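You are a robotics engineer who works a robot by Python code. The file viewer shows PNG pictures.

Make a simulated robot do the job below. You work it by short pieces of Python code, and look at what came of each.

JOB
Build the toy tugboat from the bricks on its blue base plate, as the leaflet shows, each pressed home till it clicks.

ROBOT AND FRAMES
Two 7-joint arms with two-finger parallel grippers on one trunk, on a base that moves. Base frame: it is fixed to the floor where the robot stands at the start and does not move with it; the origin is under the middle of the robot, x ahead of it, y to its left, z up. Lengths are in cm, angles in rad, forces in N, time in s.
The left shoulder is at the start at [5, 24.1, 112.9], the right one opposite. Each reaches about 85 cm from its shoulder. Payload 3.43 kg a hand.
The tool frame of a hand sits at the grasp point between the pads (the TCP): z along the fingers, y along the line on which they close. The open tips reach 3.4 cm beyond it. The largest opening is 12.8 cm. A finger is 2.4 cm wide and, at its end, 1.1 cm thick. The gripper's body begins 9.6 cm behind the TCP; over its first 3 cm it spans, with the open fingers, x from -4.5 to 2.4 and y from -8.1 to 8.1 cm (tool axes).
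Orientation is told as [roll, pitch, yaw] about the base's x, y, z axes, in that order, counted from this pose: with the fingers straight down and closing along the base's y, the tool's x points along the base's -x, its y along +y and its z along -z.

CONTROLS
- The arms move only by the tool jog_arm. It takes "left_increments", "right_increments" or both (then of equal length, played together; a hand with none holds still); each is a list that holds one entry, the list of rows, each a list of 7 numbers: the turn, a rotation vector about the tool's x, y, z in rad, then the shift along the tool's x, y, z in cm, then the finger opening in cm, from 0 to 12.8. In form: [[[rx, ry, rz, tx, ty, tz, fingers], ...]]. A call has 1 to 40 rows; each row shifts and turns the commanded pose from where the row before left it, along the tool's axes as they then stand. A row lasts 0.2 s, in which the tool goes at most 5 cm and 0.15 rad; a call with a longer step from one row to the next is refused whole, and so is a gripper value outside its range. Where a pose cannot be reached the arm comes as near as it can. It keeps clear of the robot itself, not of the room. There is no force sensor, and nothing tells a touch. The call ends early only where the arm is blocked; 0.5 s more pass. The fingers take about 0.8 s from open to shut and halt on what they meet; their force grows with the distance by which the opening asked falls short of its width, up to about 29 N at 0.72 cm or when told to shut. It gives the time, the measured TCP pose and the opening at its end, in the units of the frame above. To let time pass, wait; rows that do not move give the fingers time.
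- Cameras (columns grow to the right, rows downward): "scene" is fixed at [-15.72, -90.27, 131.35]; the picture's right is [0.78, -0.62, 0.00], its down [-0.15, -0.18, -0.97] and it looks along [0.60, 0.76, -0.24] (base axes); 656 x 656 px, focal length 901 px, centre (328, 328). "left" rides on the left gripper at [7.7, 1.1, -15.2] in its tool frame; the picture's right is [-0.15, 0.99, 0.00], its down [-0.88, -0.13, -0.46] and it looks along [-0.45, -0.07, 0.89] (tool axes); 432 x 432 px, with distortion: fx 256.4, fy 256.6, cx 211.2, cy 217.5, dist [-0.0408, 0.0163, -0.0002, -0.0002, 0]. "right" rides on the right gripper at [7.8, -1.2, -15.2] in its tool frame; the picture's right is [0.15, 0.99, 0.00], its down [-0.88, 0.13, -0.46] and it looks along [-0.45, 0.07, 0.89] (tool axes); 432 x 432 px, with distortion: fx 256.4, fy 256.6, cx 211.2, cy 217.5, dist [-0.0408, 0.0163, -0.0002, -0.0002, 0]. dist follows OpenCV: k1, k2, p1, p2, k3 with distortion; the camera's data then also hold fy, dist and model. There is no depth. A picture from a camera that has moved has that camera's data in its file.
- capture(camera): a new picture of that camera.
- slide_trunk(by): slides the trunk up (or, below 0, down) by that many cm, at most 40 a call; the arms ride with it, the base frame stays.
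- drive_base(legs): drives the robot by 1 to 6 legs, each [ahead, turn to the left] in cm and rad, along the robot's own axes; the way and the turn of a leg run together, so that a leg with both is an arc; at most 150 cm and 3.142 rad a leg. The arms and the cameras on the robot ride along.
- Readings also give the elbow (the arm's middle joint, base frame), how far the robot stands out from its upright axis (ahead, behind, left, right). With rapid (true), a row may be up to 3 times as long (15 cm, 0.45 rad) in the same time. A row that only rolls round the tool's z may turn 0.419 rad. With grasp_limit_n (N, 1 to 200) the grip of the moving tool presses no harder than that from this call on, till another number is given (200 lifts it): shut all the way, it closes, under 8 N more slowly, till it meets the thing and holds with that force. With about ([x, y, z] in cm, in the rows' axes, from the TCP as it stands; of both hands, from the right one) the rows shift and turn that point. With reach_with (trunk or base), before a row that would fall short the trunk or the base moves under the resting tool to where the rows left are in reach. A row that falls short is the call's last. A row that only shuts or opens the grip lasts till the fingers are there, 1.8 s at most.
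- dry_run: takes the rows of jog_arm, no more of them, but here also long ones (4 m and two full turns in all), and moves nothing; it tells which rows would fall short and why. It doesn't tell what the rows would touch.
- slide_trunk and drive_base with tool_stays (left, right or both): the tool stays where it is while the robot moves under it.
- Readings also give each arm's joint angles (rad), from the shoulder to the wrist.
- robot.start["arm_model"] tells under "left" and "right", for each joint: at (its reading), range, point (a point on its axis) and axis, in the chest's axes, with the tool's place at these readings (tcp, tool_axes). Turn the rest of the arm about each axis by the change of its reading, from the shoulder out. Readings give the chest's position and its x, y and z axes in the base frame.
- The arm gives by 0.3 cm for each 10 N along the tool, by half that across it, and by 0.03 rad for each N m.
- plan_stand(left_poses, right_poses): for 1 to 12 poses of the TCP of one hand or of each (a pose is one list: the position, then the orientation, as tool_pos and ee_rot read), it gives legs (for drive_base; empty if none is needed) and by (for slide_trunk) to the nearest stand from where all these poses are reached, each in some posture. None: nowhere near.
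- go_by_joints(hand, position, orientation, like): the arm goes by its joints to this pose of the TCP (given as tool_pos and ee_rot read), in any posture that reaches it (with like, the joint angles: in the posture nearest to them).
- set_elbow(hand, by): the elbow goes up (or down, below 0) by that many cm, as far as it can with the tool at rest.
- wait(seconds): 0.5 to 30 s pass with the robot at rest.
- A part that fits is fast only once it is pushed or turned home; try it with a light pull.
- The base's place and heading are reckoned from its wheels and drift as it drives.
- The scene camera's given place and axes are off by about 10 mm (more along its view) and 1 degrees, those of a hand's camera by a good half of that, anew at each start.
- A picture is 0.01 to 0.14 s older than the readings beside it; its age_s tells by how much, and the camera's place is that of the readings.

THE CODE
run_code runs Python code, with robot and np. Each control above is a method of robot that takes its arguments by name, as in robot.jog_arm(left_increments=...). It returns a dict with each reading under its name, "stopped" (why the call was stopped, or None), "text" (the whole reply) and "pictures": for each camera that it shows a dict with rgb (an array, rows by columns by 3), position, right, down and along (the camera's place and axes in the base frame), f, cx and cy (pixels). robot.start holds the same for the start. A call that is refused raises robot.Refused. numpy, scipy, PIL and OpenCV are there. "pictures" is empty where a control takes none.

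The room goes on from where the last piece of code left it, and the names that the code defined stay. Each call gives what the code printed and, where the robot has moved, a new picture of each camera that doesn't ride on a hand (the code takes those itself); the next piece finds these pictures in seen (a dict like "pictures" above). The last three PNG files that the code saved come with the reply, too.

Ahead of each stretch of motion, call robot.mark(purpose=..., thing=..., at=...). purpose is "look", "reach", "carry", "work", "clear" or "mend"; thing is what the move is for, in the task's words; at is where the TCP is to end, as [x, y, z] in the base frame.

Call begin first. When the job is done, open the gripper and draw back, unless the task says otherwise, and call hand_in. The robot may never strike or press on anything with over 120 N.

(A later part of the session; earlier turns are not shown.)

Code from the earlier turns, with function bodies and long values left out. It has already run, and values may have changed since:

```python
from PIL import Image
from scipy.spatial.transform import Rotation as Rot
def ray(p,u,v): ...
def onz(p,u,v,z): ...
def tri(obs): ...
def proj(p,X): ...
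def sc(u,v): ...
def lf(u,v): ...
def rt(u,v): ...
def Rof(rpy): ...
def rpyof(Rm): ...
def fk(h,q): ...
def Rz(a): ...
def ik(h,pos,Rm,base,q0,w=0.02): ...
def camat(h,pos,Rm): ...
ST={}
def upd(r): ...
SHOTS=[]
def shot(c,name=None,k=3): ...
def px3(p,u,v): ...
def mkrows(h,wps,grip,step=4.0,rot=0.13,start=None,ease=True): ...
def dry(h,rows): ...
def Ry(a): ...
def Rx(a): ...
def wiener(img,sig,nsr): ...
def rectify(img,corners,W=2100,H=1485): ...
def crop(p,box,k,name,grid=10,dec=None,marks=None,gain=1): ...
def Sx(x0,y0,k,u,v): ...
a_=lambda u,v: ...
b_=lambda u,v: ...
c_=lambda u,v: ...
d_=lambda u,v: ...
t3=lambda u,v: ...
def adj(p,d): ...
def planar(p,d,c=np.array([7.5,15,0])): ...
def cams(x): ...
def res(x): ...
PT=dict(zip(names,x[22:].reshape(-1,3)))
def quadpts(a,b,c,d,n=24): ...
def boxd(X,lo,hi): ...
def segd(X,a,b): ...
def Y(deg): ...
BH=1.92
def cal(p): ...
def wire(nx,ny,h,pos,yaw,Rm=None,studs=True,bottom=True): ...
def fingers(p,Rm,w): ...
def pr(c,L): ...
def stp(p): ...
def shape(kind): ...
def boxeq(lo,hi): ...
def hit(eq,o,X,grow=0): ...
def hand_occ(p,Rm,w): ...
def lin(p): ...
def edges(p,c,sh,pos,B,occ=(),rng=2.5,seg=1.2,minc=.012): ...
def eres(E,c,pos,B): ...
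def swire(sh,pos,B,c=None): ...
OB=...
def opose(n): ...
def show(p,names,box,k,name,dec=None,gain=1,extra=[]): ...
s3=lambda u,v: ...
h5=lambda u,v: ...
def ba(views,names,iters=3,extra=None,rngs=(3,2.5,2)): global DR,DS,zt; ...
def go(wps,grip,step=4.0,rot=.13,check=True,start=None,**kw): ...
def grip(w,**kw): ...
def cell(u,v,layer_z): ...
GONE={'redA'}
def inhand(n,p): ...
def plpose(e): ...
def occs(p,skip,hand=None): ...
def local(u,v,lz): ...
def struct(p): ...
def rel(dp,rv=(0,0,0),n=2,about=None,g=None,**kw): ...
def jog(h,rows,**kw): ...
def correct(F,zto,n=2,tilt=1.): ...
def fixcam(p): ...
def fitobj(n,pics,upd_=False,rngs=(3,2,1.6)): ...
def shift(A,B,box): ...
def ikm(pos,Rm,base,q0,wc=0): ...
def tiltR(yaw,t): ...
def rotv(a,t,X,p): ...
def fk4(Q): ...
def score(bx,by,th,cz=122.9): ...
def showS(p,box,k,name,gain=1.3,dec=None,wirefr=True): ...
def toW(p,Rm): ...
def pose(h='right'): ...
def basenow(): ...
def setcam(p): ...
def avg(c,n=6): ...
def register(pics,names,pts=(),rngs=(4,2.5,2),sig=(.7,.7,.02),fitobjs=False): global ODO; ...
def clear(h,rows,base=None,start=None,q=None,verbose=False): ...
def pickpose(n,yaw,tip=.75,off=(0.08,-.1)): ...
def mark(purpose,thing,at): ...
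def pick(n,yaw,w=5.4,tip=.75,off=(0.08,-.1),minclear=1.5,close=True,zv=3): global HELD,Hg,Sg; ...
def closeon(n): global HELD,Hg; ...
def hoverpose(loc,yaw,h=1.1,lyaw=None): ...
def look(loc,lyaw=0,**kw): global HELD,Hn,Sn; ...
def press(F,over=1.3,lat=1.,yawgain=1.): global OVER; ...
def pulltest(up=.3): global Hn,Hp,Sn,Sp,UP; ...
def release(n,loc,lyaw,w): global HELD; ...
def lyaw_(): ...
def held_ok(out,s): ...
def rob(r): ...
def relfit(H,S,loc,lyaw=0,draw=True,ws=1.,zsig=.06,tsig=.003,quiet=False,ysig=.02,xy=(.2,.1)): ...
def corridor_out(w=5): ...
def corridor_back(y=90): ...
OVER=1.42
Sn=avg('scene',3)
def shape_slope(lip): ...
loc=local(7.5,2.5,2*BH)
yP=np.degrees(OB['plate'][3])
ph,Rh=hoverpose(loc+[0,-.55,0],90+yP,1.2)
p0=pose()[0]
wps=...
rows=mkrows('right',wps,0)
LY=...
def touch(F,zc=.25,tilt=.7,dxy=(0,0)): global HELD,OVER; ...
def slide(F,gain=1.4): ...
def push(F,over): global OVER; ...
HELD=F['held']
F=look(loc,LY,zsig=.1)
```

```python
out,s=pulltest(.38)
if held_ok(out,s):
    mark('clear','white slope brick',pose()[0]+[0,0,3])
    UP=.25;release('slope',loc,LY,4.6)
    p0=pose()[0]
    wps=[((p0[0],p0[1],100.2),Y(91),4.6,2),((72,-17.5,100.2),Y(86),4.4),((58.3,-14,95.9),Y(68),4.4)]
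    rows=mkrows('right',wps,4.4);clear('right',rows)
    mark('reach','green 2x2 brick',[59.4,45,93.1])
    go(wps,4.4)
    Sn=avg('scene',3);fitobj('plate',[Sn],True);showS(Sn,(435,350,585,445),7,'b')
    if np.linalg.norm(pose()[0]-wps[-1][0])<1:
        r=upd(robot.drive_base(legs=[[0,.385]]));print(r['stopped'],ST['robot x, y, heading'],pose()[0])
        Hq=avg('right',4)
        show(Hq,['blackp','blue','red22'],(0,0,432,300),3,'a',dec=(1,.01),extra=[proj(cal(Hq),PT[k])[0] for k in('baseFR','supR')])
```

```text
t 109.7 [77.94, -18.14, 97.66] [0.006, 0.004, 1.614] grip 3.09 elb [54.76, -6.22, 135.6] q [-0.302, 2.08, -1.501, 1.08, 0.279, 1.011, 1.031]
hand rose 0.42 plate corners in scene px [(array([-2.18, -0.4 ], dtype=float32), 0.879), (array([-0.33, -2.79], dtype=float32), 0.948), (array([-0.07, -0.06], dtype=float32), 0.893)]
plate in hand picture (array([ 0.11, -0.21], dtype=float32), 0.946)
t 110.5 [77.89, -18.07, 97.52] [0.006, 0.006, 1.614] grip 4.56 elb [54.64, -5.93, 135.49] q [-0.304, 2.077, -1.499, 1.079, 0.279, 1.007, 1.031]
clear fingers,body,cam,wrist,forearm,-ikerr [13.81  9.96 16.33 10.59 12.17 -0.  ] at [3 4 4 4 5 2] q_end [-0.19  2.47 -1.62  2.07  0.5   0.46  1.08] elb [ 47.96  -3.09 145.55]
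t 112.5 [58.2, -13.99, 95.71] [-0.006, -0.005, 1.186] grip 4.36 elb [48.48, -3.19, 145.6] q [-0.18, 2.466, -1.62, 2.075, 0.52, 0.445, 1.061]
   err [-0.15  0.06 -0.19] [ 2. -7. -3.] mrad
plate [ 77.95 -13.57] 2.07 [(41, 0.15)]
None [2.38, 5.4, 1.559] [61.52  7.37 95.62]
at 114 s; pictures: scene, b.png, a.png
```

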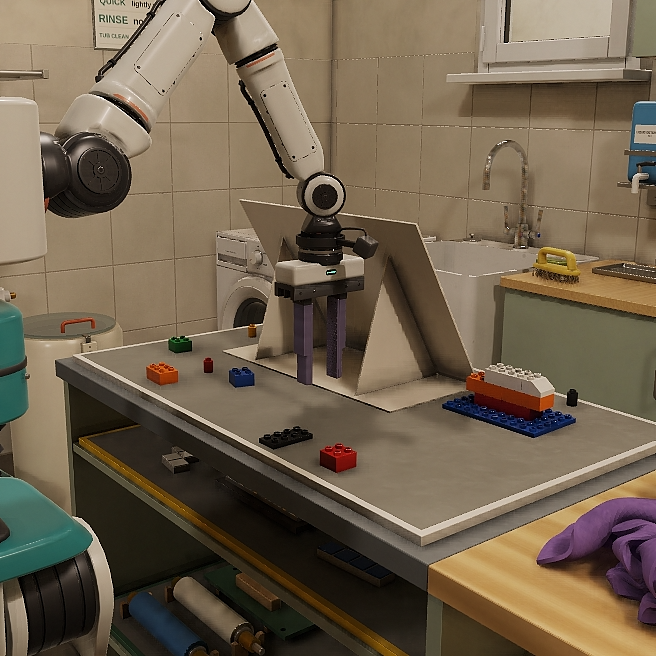

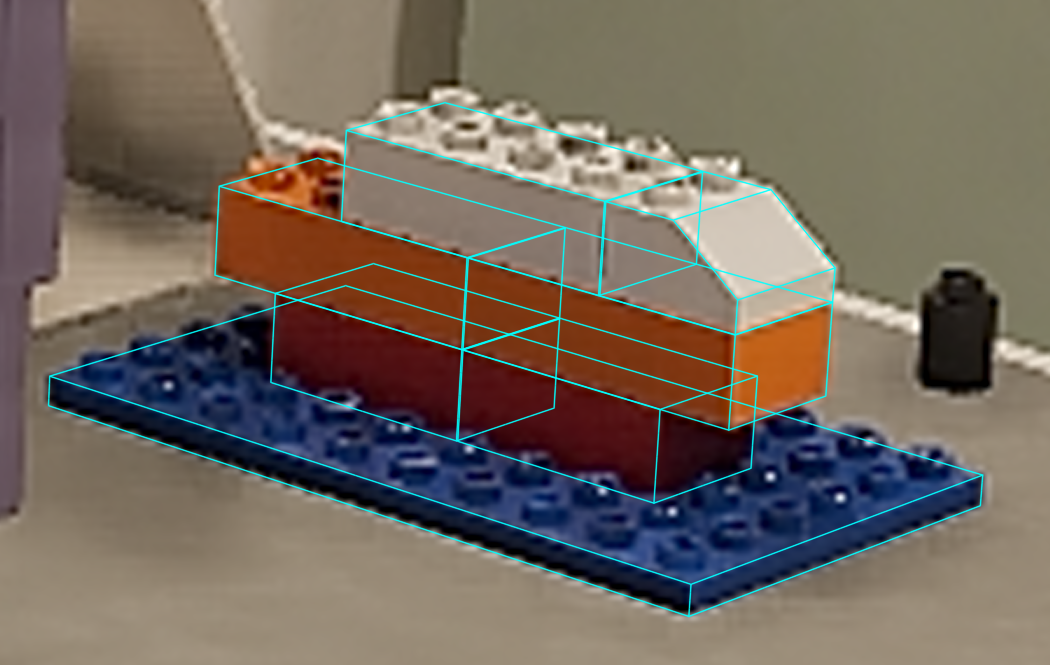

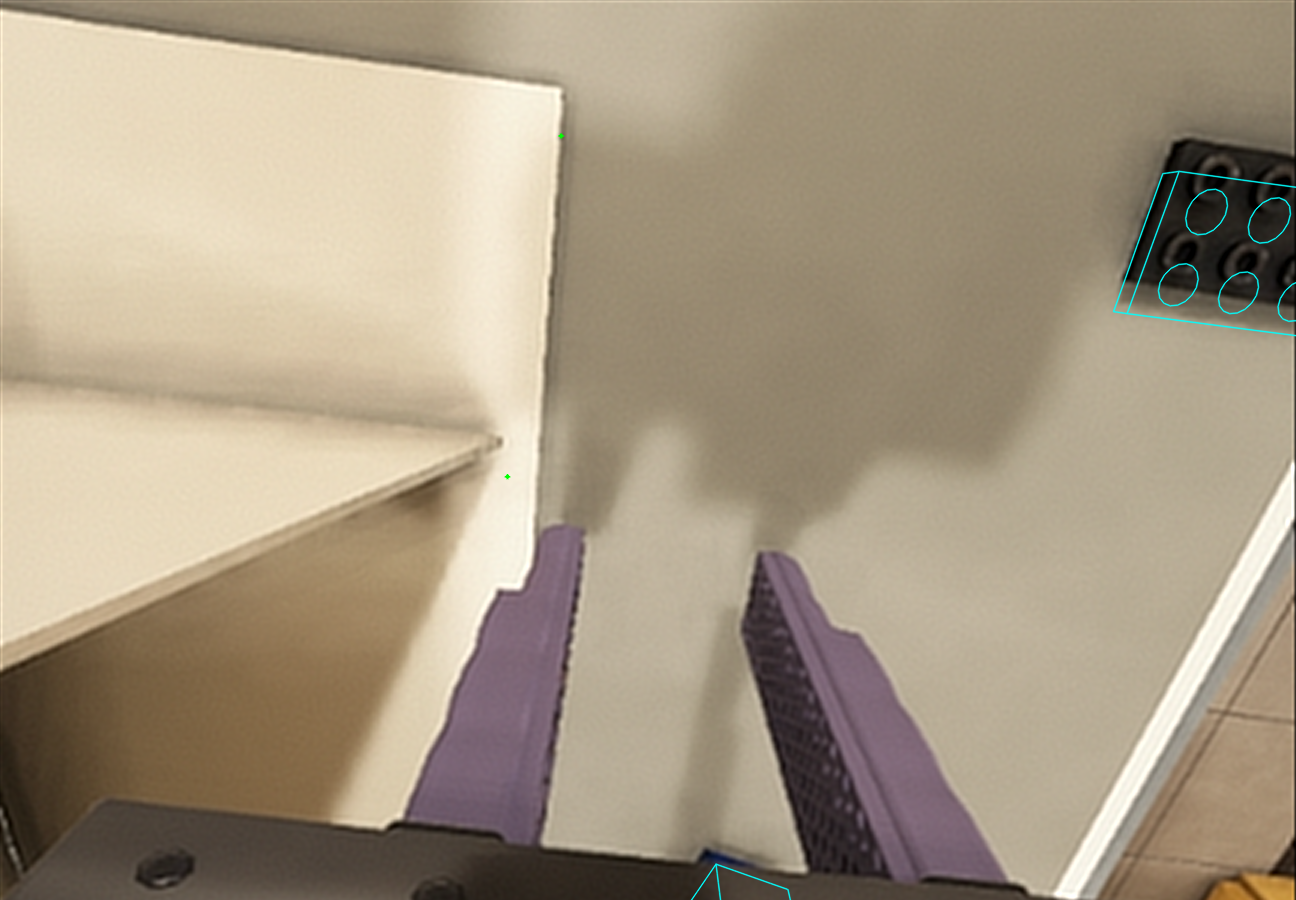

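```python
bp_,bB_=opose('blackp')
register([Hq],['blackp'],[(Hq,PT['baseFR'],(563/3,88/3)),(Hq,PT['supR'],(502/3,441/3)),(Hq,bp_+bB_@[3.19,1.59,0],(1123/3,282/3))]);REG=[Hq]
print(pose()[0],basenow())
yG=90+np.degrees(OB['green'][3])
wps=[((60.4,19,96.6),Y(90),4.4,3.5),((58.8,32,97.3),Y(87),4.8),((59.2,44.3,96.5),Y(yG),5.2,3)]
rows=mkrows('right',wps,5.2);print(dry('right',rows));q=clear('right',rows)
go(wps,5.2)
Hn=avg('right',4);REG.append(Hn);register(REG,['blackp','green','redr','or23']);fitobj('green',[Hn])
show(Hn,[n for n in OB if n not in GONE and n!='plate' and OB[n][2]>20],(60,0,380,280),3,'a',dec=(1,.01))
```

```text
ODO [-0.1103, 0.095, 0.0135] d [-0.174, -0.035, 0.016] [('blackp', 11, 0.47)]
[61.3   8.26 95.62] (np.float64(2.7708606526797035), np.float64(5.194509571006436), np.float64(1.5716454785460385), np.float64(123.0))
every row is in reach
clear fingers,body,cam,wrist,forearm,-ikerr [ 3.94  3.42  4.24  4.34  5.25 -0.  ] at [5 0 0 0 0 1] q_end [-0.69  2.52 -0.49  1.52 -0.16  0.74  2.61] elb [ 45.79  27.18 140.87]
t 116.8 [59.76, 43.47, 96.63] [-0.004, 0.006, 1.442] grip 5.18 elb [46.19, 26.07, 140.77] q [-0.684, 2.512, -0.476, 1.511, -0.178, 0.752, 2.625]
   err [-0.14  0.07  0.13] [-6. -3. -1.] mrad
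ODO [-0.2118, 0.0987, 0.0142] d [-0.105, 0.006, 0.001] [('blackp', 11, 0.49), ('green', 19, 0.24), ('or23', 13, 0.83)]
green [59.48 45.  ] -7.44 [(19, 0.2)]
at 117 s; pictures: scene, a.png
```

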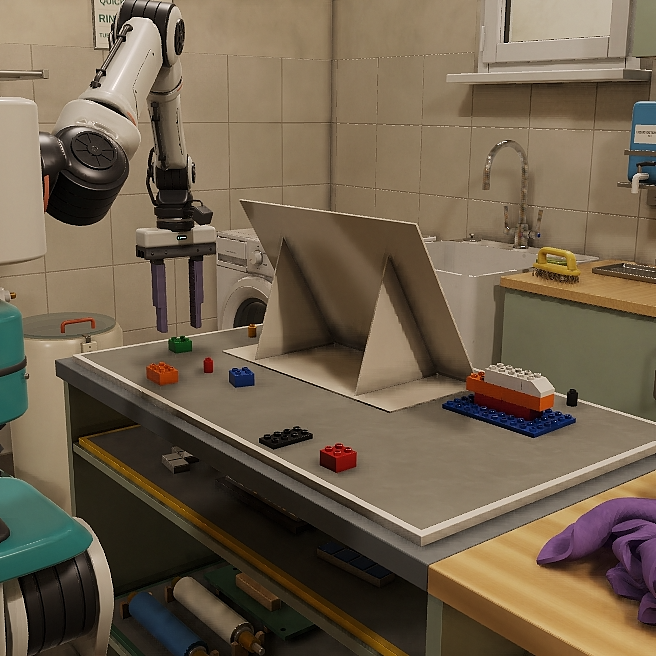

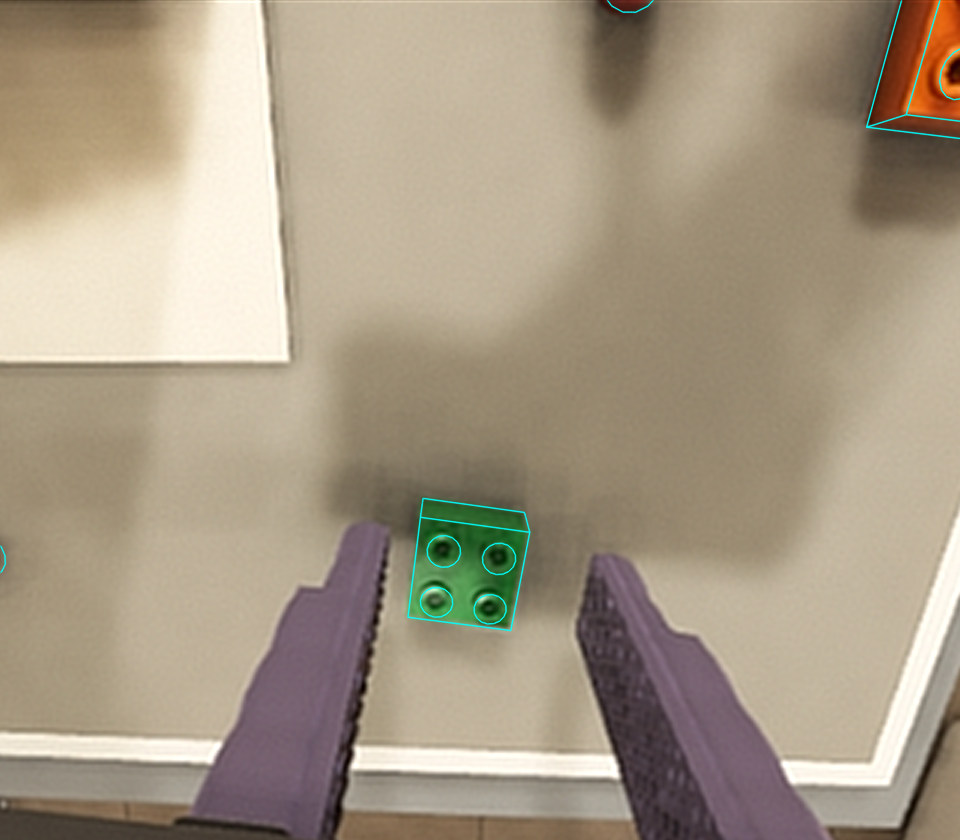

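```python
fitobj('green',[Hn],True)
pick('green',90+np.degrees(OB['green'][3]),w=5.0,tip=.65,zv=2.6)
loc=local(3.5,2.5,3*BH);yP=np.degrees(OB['plate'][3]);BIAS=np.array([0,0,0.05])
ph,Rh=hoverpose(loc,90+yP,1.2);p0=pose()[0]
wps=[((p0[0]-.1,p0[1]-.4,95.8),Y(83),0,2),((59,32,97.4),Y(88))]+corridor_back()+[((70,-12,101),Rh,0,3),(ph+[-2.5,0,.4],Rh,0,3),(ph,Rh,0,2.5)]
rows=mkrows('right',wps,0);print(dry('right',rows));clear('right',rows);print(ph)
if 2.9<ST['right_grip_width']<3.2:
    mark('carry','green 2x2 brick',ph-[0,0,1.2])
    go(wps,0)
    if np.linalg.norm(pose()[0]-ph)<1.5:
        LY=lyaw_();F=look(loc,LY)
```

```text
green [59.48 45.  ] -7.44 [(19, 0.2)]
clear fingers,body,cam,wrist,forearm,-ikerr [10.74  5.73  6.11  7.07  7.1  -0.  ] at [0 0 0 0 2 0] q_end [-0.8   2.47 -0.42  1.46 -0.17  0.7   2.63] elb [ 46.65  28.53 138.28]
t 118.0 [60.18, 43.99, 92.93] [0.002, -0.004, 1.43] grip 4.98 elb [47.21, 27.53, 138.46] q [-0.794, 2.464, -0.422, 1.463, -0.166, 0.695, 2.625]
   err [-0.05 -0.15 -0.12] [4. 1. 3.] mrad
green [59.48 45.02] -6.21 [(19, 0.32)]
in hand before closing [-0.13 -0.13  3.87]
t 119.2 [60.19, 44.0, 92.94] [0.002, -0.004, 1.43] grip 3.1 elb [47.21, 27.53, 138.46] q [-0.794, 2.464, -0.422, 1.463, -0.166, 0.695, 2.625]
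squared by -1.09
every row is in reach
clear fingers,body,cam,wrist,forearm,-ikerr [ 2.06  2.27  3.62  3.58  4.53 -0.  ] at [12 16 14 15 15 14] q_end [ 0.69  2.24 -2.27  0.98 -0.11  1.1   1.17] elb [ 52.06  -2.14 136.01]
[ 77.8  -12.11 100.47]
t 124.5 [77.82, -13.21, 100.41] [-0.002, 0.002, 1.591] grip 3.1 elb [51.72, -3.65, 136.04] q [0.717, 2.258, -2.243, 0.991, -0.173, 1.087, 1.208]
   err [-0.01  0.11 -0.06] [-2. -2. -2.] mrad
offset [ 0.253 -0.142  1.103] rot deg [-0.24 -0.2   0.14] | cam [ 0.293 -0.137  0.013] [0.7 1.  1.8] inhand d [ 0.037 -0.011  0.016] [-0.   0.6 -2.3] bias [-0.04 -0.08]
   edges [(27, 0.23), (1, 1.32), (4, 0.87), (7, 0.5), (3, 0.63), (9, 0.21), (15, 0.56)] held 18 0.27 scene 11 0.69
at 124 s; pictures: scene, g.png, fit.png
```

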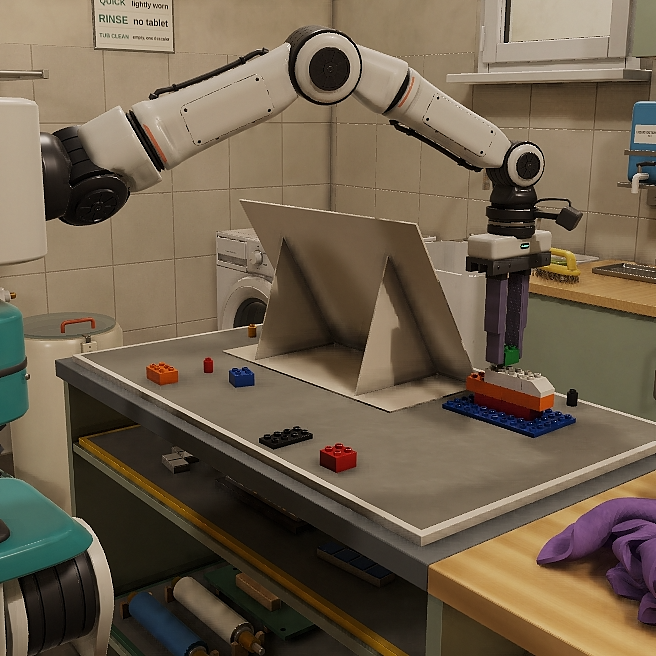

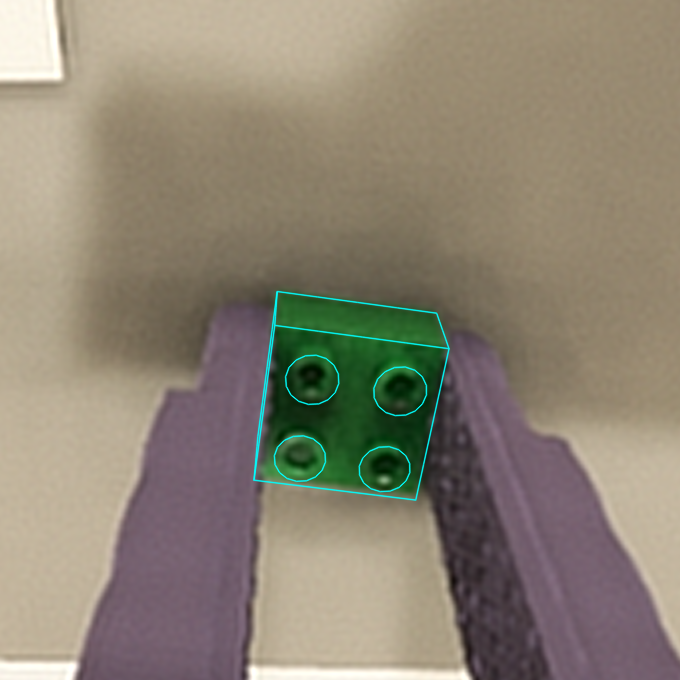

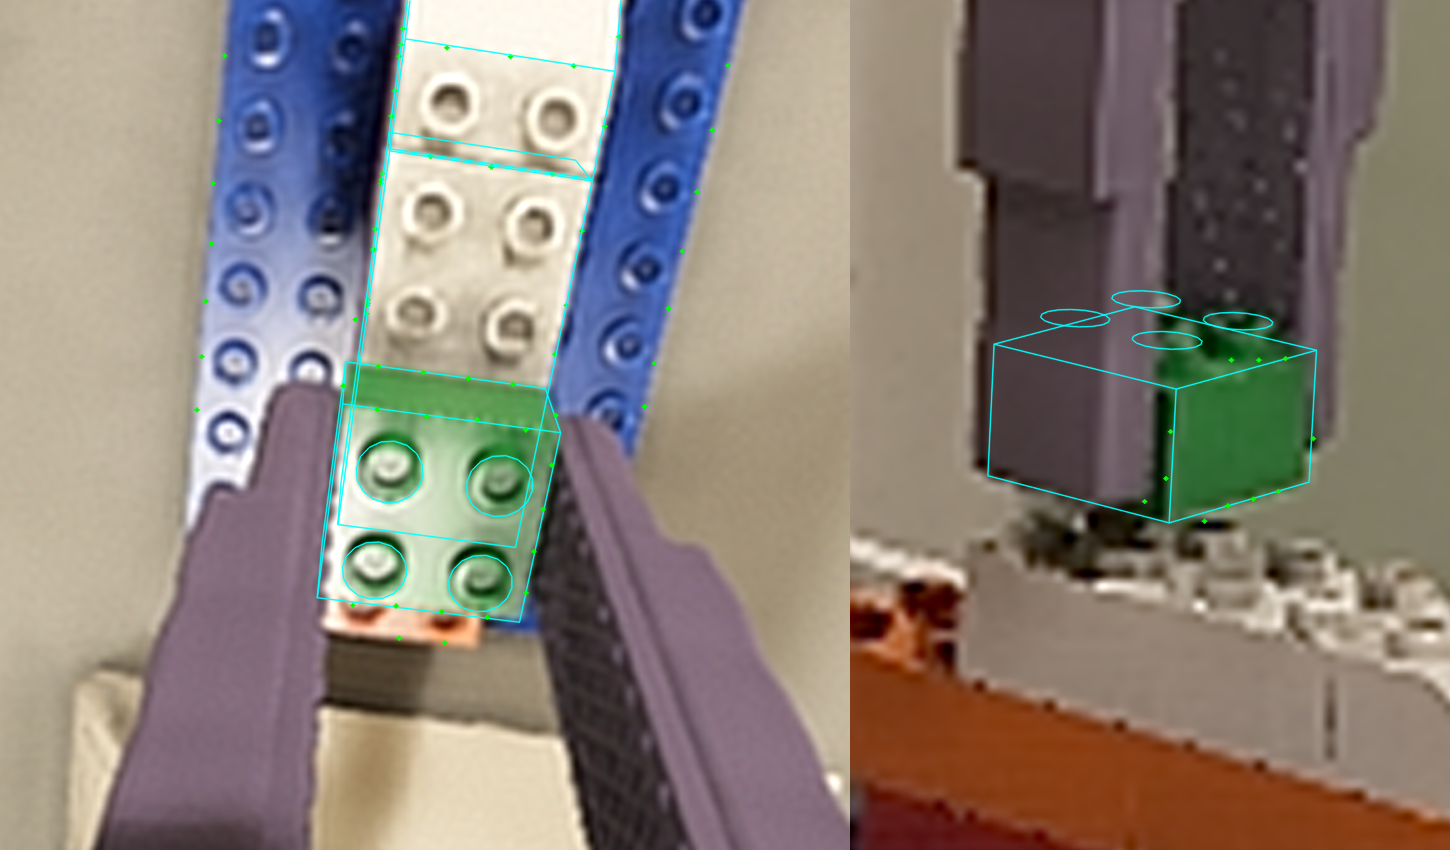

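```python
BIAS=F['x'][:3].copy()
touch(F)
F=look(loc,LY);Fh=relfit(Hn,None,loc,LY,draw=False);fitobj('plate',[Sn]);
```

```text
t 125.4 [77.43, -13.3, 99.89] [0.003, -0.007, 1.593] grip 3.1 elb [51.91, -3.65, 135.64] q [0.735, 2.251, -2.257, 0.99, -0.173, 1.084, 1.204]
offset [-0.02  -0.121  0.53 ] rot deg [0.1  0.05 0.33] | cam [ 0.345 -0.121  0.021] [0.1 1.  0.5] inhand d [ 0.003 -0.002  0.019] [ 0.2  0.4 -3.6] bias [-0.01 -0.15]
   edges [(28, 0.19), (1, 0.98), (6, 0.48), (10, 0.65), (2, 0.7), (8, 0.26), (15, 0.56)] held 18 0.28 scene 10 0.97
offset [-0.023 -0.118  0.516] rot deg [0.1  0.07 0.41] | cam [ 0.344 -0.121  0.013] [0.1 1.  0.6] inhand d [ 0.001 -0.001  0.024] [-0.   0.3 -4.7] bias [-0.02 -0.14]
   edges [(28, 0.2), (1, 0.99), (6, 0.48), (10, 0.65), (2, 0.69), (8, 0.26), (15, 0.55)] held 18 0.28 scene 0 None
plate [ 77.95 -13.57] 2.03 [(41, 0.17)]
at 125 s; pictures: scene, fit.png
```

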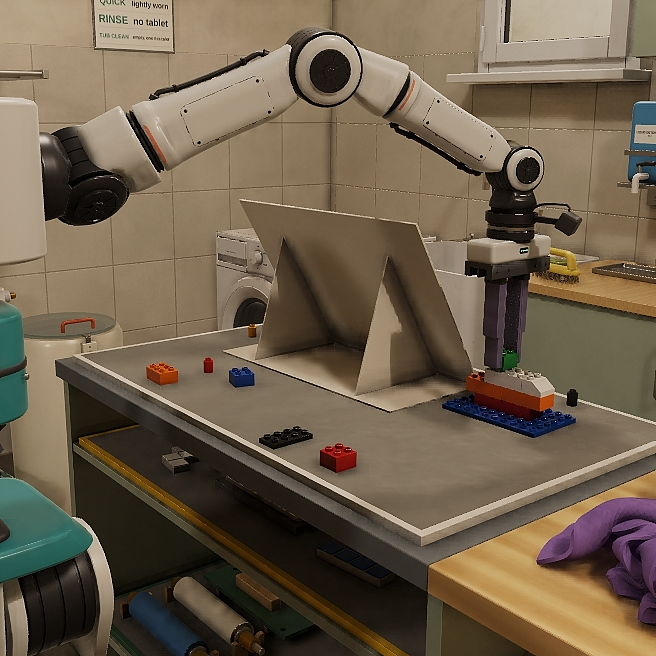

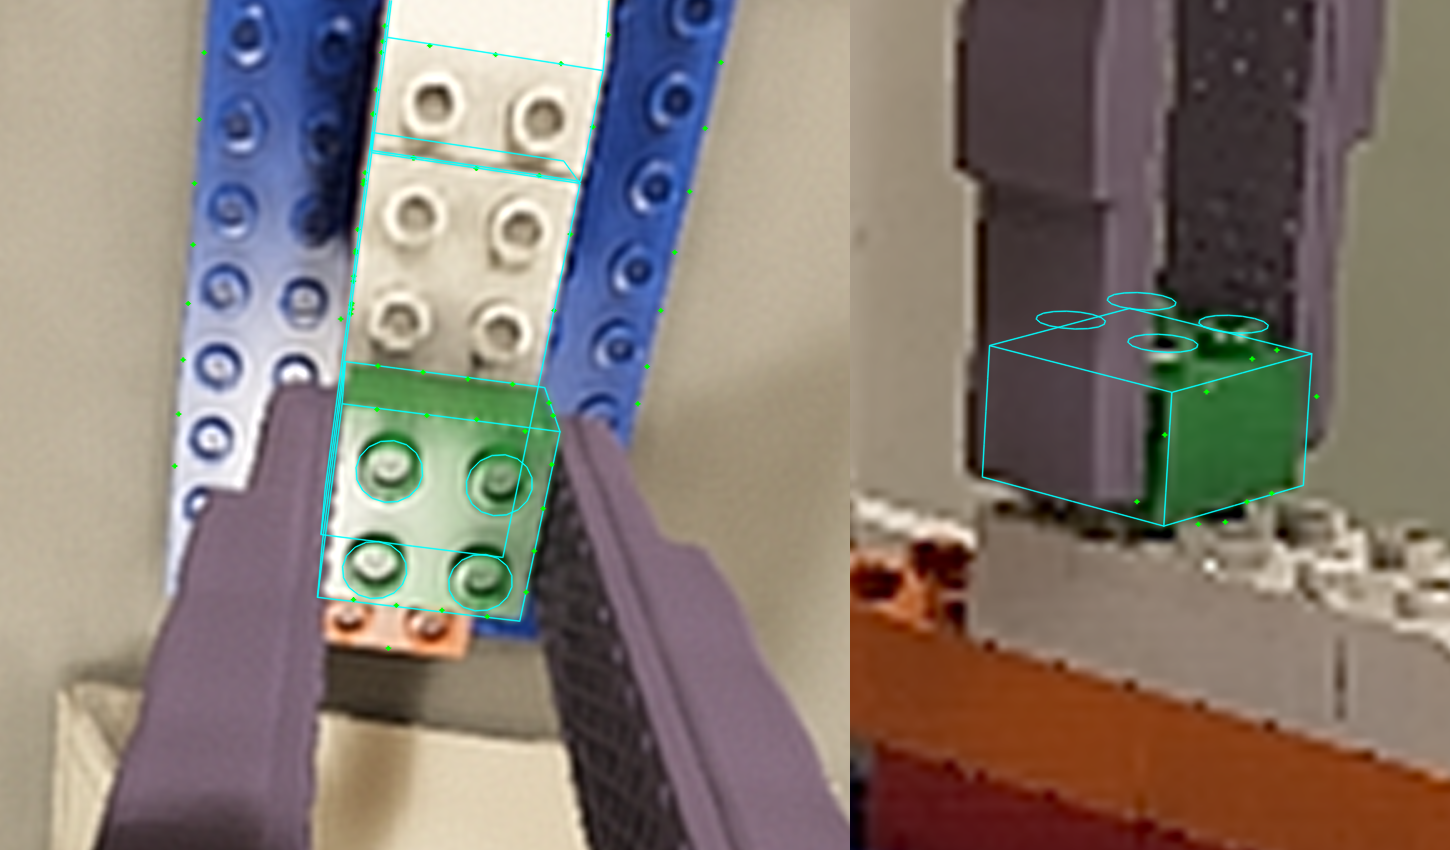

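```python
HELD=F['held'];slide(F,1.3)
F=look(loc,LY,draw=False)
if np.abs(F['d'][:2]).max()<.06:
    mark('work','green 2x2 brick',pose()[0]-[0,0,.42])
    HELD=F['held'];push(F,1.0)
    F=look(loc,LY,zsig=.1);fitobj('plate',[Sn]);
```

```text
t 126.3 [77.55, -13.04, 99.59] [0.004, -0.005, 1.584] grip 3.1 elb [51.98, -3.47, 135.73] q [0.73, 2.248, -2.253, 0.991, -0.169, 1.082, 1.215]
offset [ 0.043 -0.046  0.412] rot deg [ 0.11  0.12 -0.43] | cam [ 0.311 -0.262  0.08 ] [0.4 0.6 0.1] inhand d [-0.002 -0.    -0.002] [-0.   0.4  3.6] bias [-0.01 -0.1 ]
   edges [(28, 0.13), (1, 0.92), (6, 0.37), (7, 0.24), (2, 0.84), (8, 0.24), (15, 0.61)] held 19 0.35 scene 11 0.72
t 127.3 [77.66, -13.08, 99.33] [-0.004, -0.003, 1.582] grip 3.1 elb [51.99, -3.72, 135.5] q [0.745, 2.239, -2.267, 0.984, -0.168, 1.075, 1.215]
   sank 0.26 expected 0.41
offset [ 0.051 -0.066  0.184] rot deg [-0.   -0.22 -0.35] | cam [ 0.259 -0.202  0.109] [ 0.3  0.7 -0.1] inhand d [ 0.021 -0.007 -0.055] [ 0.2  0.2 -3. ] bias [ 0.08 -0.12]
   edges [(28, 0.17), (1, 0.78), (6, 0.22), (7, 0.24), (2, 0.91), (8, 0.25), (15, 0.64)] held 19 0.35 scene 12 0.85
plate [ 77.94 -13.46] 2.19 [(41, 0.2)]
at 127 s; pictures: scene, fit.png
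```

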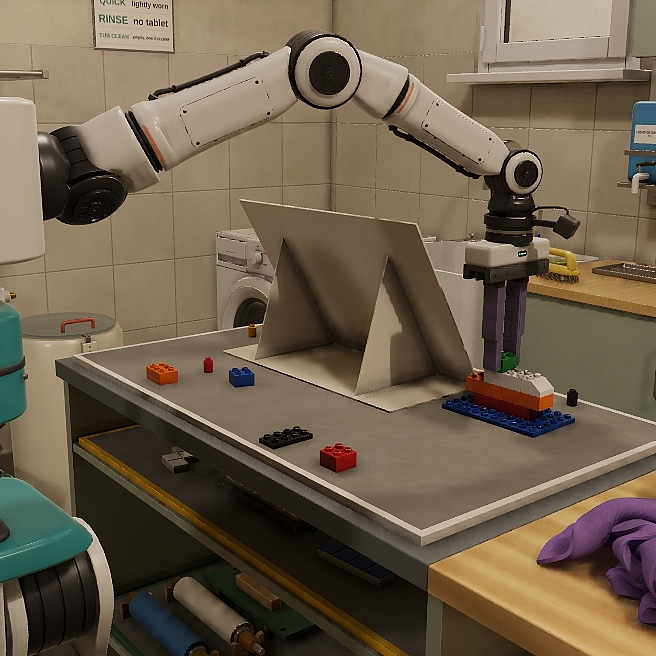

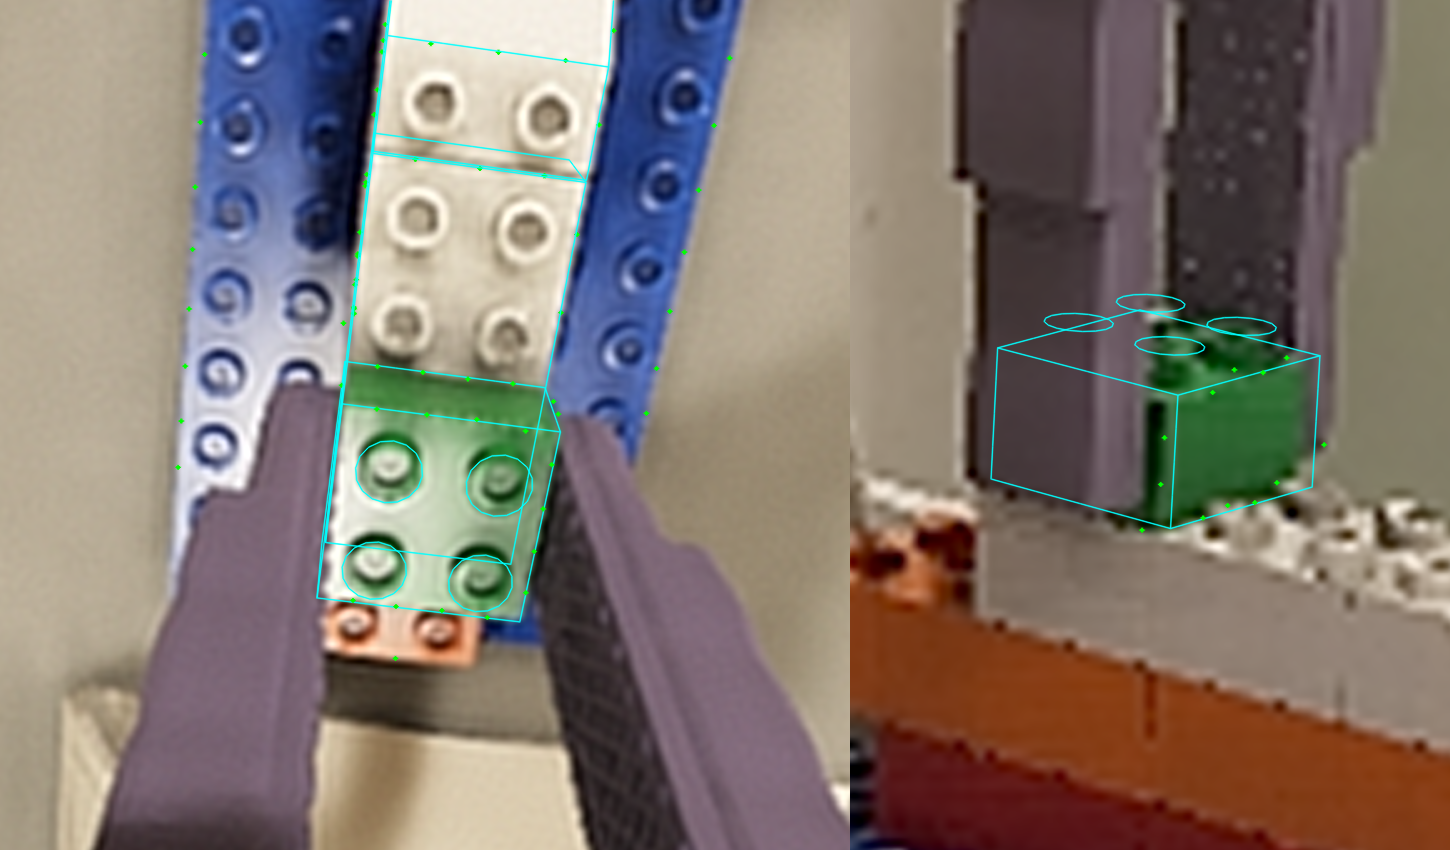

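```python
fitobj('plate',[Sn],True);F=relfit(Hn,Sn,loc,LY,zsig=.06,draw=False)
SS=[p for p in SHOTS if p['cam']=='scene'][-3:]
for a in SS[:2]: print('finger',shift(a,Sn,(480,325,530,362)),'hull',shift(a,Sn,(470,380,556,415)))
ims=[crop(a,(478,340,538,390),12,None,gain=1.4) for a in (SS[0],SS[2])]
Image.fromarray(np.hstack(ims)).save('a.png')
def look(loc,lyaw=0,**kw):
    global HELD,Hn,Sn
    Hn=avg('right',4);Sn=avg('scene',3);fitobj('plate',[Sn],True)
    return relfit(Hn,Sn,loc,lyaw,**kw)
```

```text
plate [ 77.94 -13.46] 2.19 [(41, 0.2)]
offset [ 0.043 -0.044  0.118] rot deg [-0.01 -0.23 -0.48] | cam [ 0.249 -0.088  0.09 ] [0.2 0.6 2. ] inhand d [ 0.001  0.    -0.009] [ 0.2  0.2 -0.8] bias [ 0.06 -0.08]
   edges [(29, 0.16), (1, 0.79), (6, 0.23), (7, 0.24), (2, 0.87), (8, 0.25), (15, 0.62)] held 19 0.34 scene 12 0.57
finger (array([-0.99,  2.63], dtype=float32), 0.985) hull (array([-0.56, -0.25], dtype=float32), 0.991)
finger (array([-0.03,  2.24], dtype=float32), 0.984) hull (array([ 0.08, -0.17], dtype=float32), 0.994)
at 127 s; pictures: a.png
```

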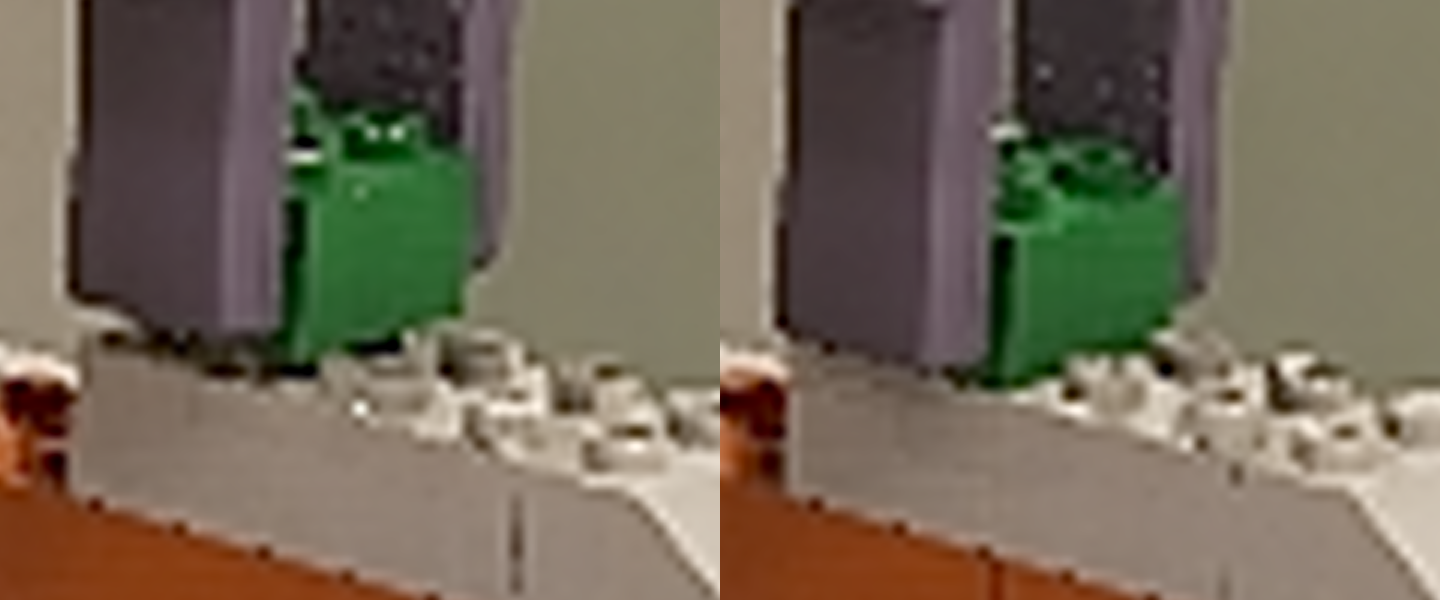

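```python
out,s=pulltest(.38)
if held_ok(out,s):
    mark('clear','green 2x2 brick',pose()[0]+[0,0,3])
    UP=.25;release('green',loc,LY,4.6)
    p0=pose()[0];yU=90+np.degrees(OB['blue'][3])
    wps=[((p0[0],p0[1],102),Y(92),4.6,2),((73,-12,101.8),Y(91),4.6),((67.5,-11.5,98.5),Y(90),4.4)]+corridor_out(4.4)[1:4]+[((59.5,16,96.2),Y(82),4.8,3),((56.9,21.3,96),Y(yU),5.1,2.5)]
    rows=mkrows('right',wps,5.1);print(dry('right',rows));clear('right',rows)
    mark('reach','blue 2x2 brick',[56.6,21.8,93.1])
    go(wps,5.1)
    Hn=avg('right',4);Sn=avg('scene',3)
    fitobj('plate',[Sn],True);fitobj('blue',[Hn]);fitobj('redr',[Hn])
    show(Hn,['blue','redr','or23'],(60,0,380,280),3,'a',dec=(1,.01));showS(Sn,(435,340,585,445),7,'b');
```

```text
t 128.3 [77.67, -12.96, 99.75] [0.002, -0.006, 1.585] grip 3.1 elb [51.99, -3.81, 135.69] q [0.728, 2.25, -2.251, 0.988, -0.166, 1.087, 1.215]
hand rose 0.42 plate corners in scene px [(array([ 8.04, -0.24], dtype=float32), 0.846), (array([ 0.02, -2.62], dtype=float32), 0.939), (array([-0.01, -0.18], dtype=float32), 0.91)]
plate in hand picture (array([-0.02, -0.04], dtype=float32), 0.998)
t 129.0 [77.65, -12.95, 99.67] [0.002, -0.006, 1.585] grip 4.57 elb [51.99, -3.81, 135.69] q [0.73, 2.248, -2.253, 0.993, -0.166, 1.08, 1.215]
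every row is in reach
clear fingers,body,cam,wrist,forearm,-ikerr [ 1.59  2.5   3.77  3.69  4.62 -0.  ] at [10  5  8  7  7 14] q_end [-0.11  2.52 -1.15  2.16 -0.37  0.39  2.56] elb [ 46.34  13.64 146.7 ]
t 133.2 [57.43, 20.3, 95.84] [0.005, 0.006, 1.247] grip 5.09 elb [45.65, 16.97, 146.73] q [-0.262, 2.559, -1.148, 2.152, 0.051, 0.363, 2.183]
   err [ 0.02 -0.09 -0.16] [-4.  7. -1.] mrad
plate [ 77.51 -13.35] 2.82 [(42, 0.22)]
blue [56.69 21.88] -14.97 [(19, 0.56)]
redr [56.12 30.61] 20.15 [(23, 0.34)]
at 133 s; pictures: scene, a.png, b.png
```

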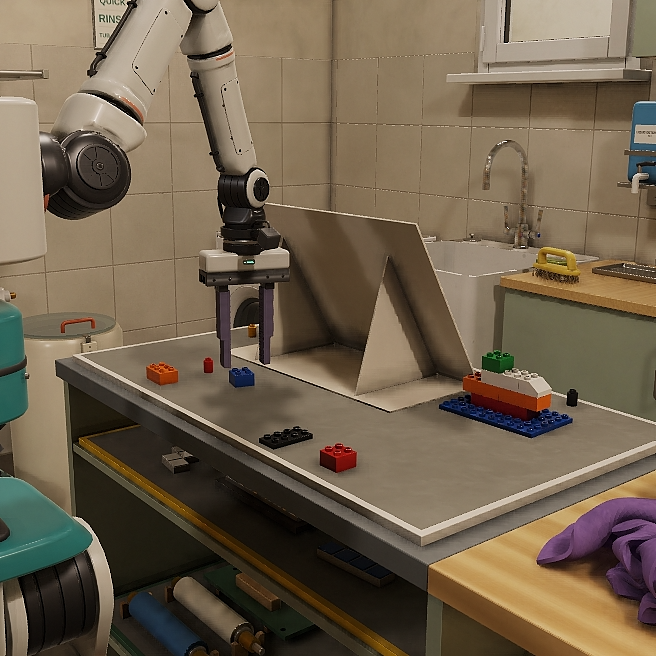

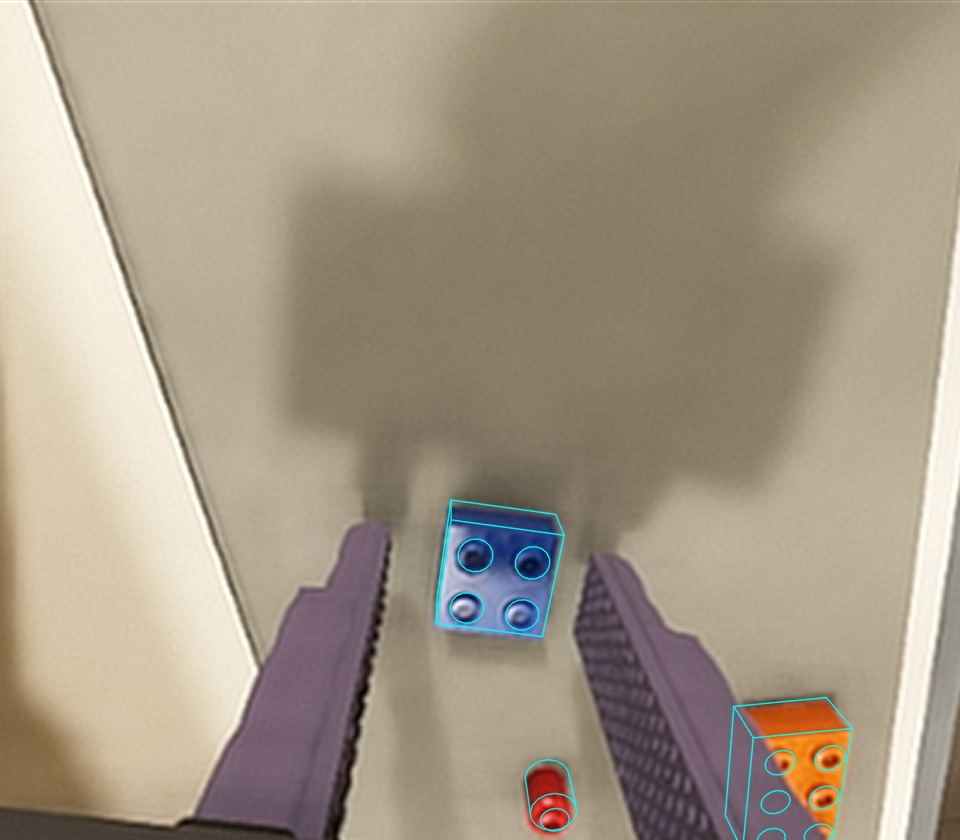

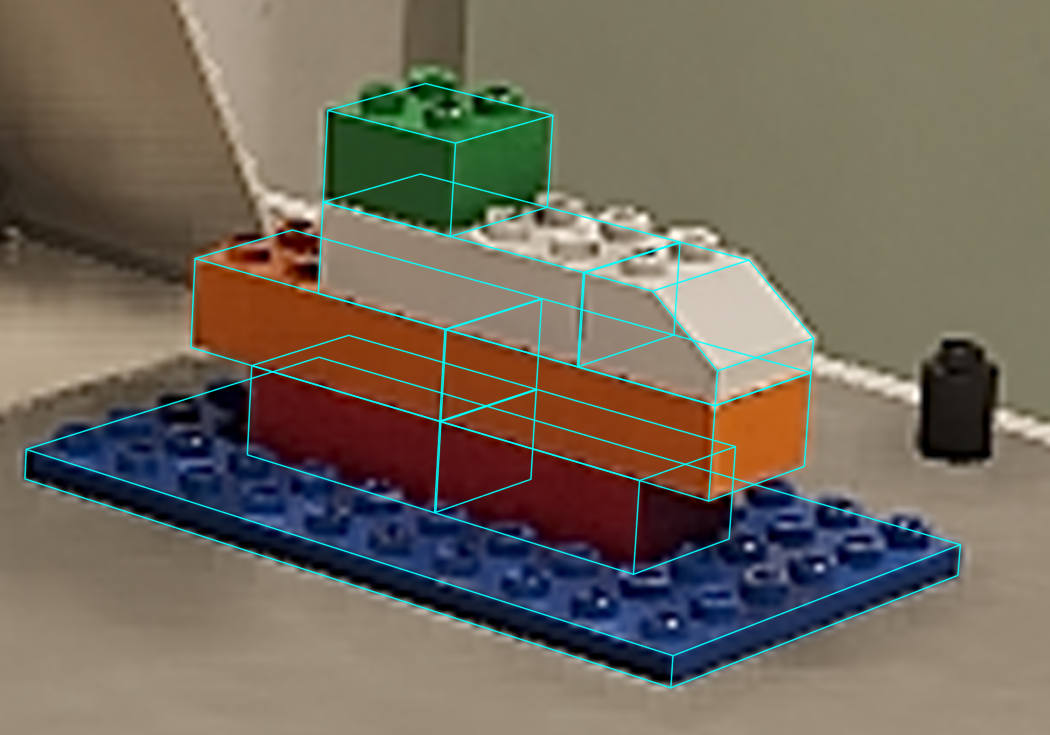

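```python
fitobj('blue',[Hn],True);fitobj('redr',[Hn],True)
pick('blue',90+np.degrees(OB['blue'][3]),w=5.0,tip=.65,zv=2.6)
loc=local(5.5,2.5,3*BH);yP=np.degrees(OB['plate'][3]);BIAS=np.array([.28,-.11,0.05])
ph,Rh=hoverpose(loc+[0,-.55,0],90+yP,1.2);ph=ph-BIAS;p0=pose()[0]
wps=[((p0[0]+.5,p0[1]-.7,95),Y(76),0,2),((60,15.5,95.8),Y(86),0,3)]+corridor_back()[1:]+[((70,ph[1]-.3,101),Rh,0,3),(ph+[-2.5,-.15,.4],Rh,0,3),(ph,Rh,0,2.5)]
rows=mkrows('right',wps,0);print(dry('right',rows));clear('right',rows);print(ph)
if 2.9<ST['right_grip_width']<3.2:
    mark('carry','blue 2x2 brick',ph-[0,-.55,1.2])
    go(wps,0)
    if np.linalg.norm(pose()[0]-ph)<1.5:
        LY=lyaw_();F=look(loc,LY)
```

```text
blue [56.69 21.88] -14.97 [(19, 0.56)]
redr [56.12 30.61] 20.15 [(23, 0.34)]
clear fingers,body,cam,wrist,forearm,-ikerr [10.19  6.59  9.15  8.56  8.6  -0.  ] at [2 0 0 0 2 0] q_end [-0.23  2.45 -1.1   2.14 -0.27  0.29  2.45] elb [ 47.84  16.39 144.87]
t 134.3 [57.11, 21.01, 93.02] [-0.007, -0.001, 1.292] grip 5.09 elb [47.6, 17.96, 144.82] q [-0.328, 2.487, -1.086, 2.147, 0.045, 0.267, 2.173]
   err [-0.02 -0.06 -0.03] [-1. -7. -3.] mrad
blue [56.67 21.78] -15.32 [(19, 0.45)]
in hand before closing [ 0.11 -0.07  3.98]
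t 135.4 [57.13, 21.02, 93.02] [-0.009, 0.0, 1.296] grip 3.08 elb [47.6, 17.96, 144.82] q [-0.328, 2.487, -1.086, 2.147, 0.044, 0.267, 2.171]
squared by 0.15
every row is in reach
clear fingers,body,cam,wrist,forearm,-ikerr [ 2.03  2.13  3.64  3.6   4.56 -0.  ] at [ 6 10  8  9  9  0] q_end [ 0.79  2.25 -2.36  0.9  -0.13  1.14  1.11] elb [ 51.6   -3.91 134.98]
[ 77.23 -15.29 100.53]
t 139.5 [77.17, -16.46, 100.3] [0.006, -0.001, 1.603] grip 3.08 elb [51.87, -5.27, 134.62] q [0.826, 2.262, -2.34, 0.89, -0.183, 1.147, 1.136]
   err [-0.05  0.03 -0.23] [ 1.  6. -3.] mrad
plate [ 77.51 -13.35] 2.83 [(42, 0.27)]
offset [ 0.015 -0.542  1.008] rot deg [ 0.02  0.85 -0.31] | cam [ 0.401 -0.131  0.087] [-1.   1.2  1.3] inhand d [-0.002 -0.006  0.008] [0.1 1.1 3.8] bias [-0.03 -0.15]
   edges [(22, 0.28), (0, None), (2, 1.08), (9, 0.48), (1, 0.2), (0, None), (12, 0.41), (4, 0.17)] held 17 0.35 scene 11 0.53
at 139 s; pictures: scene, g.png, fit.png
```

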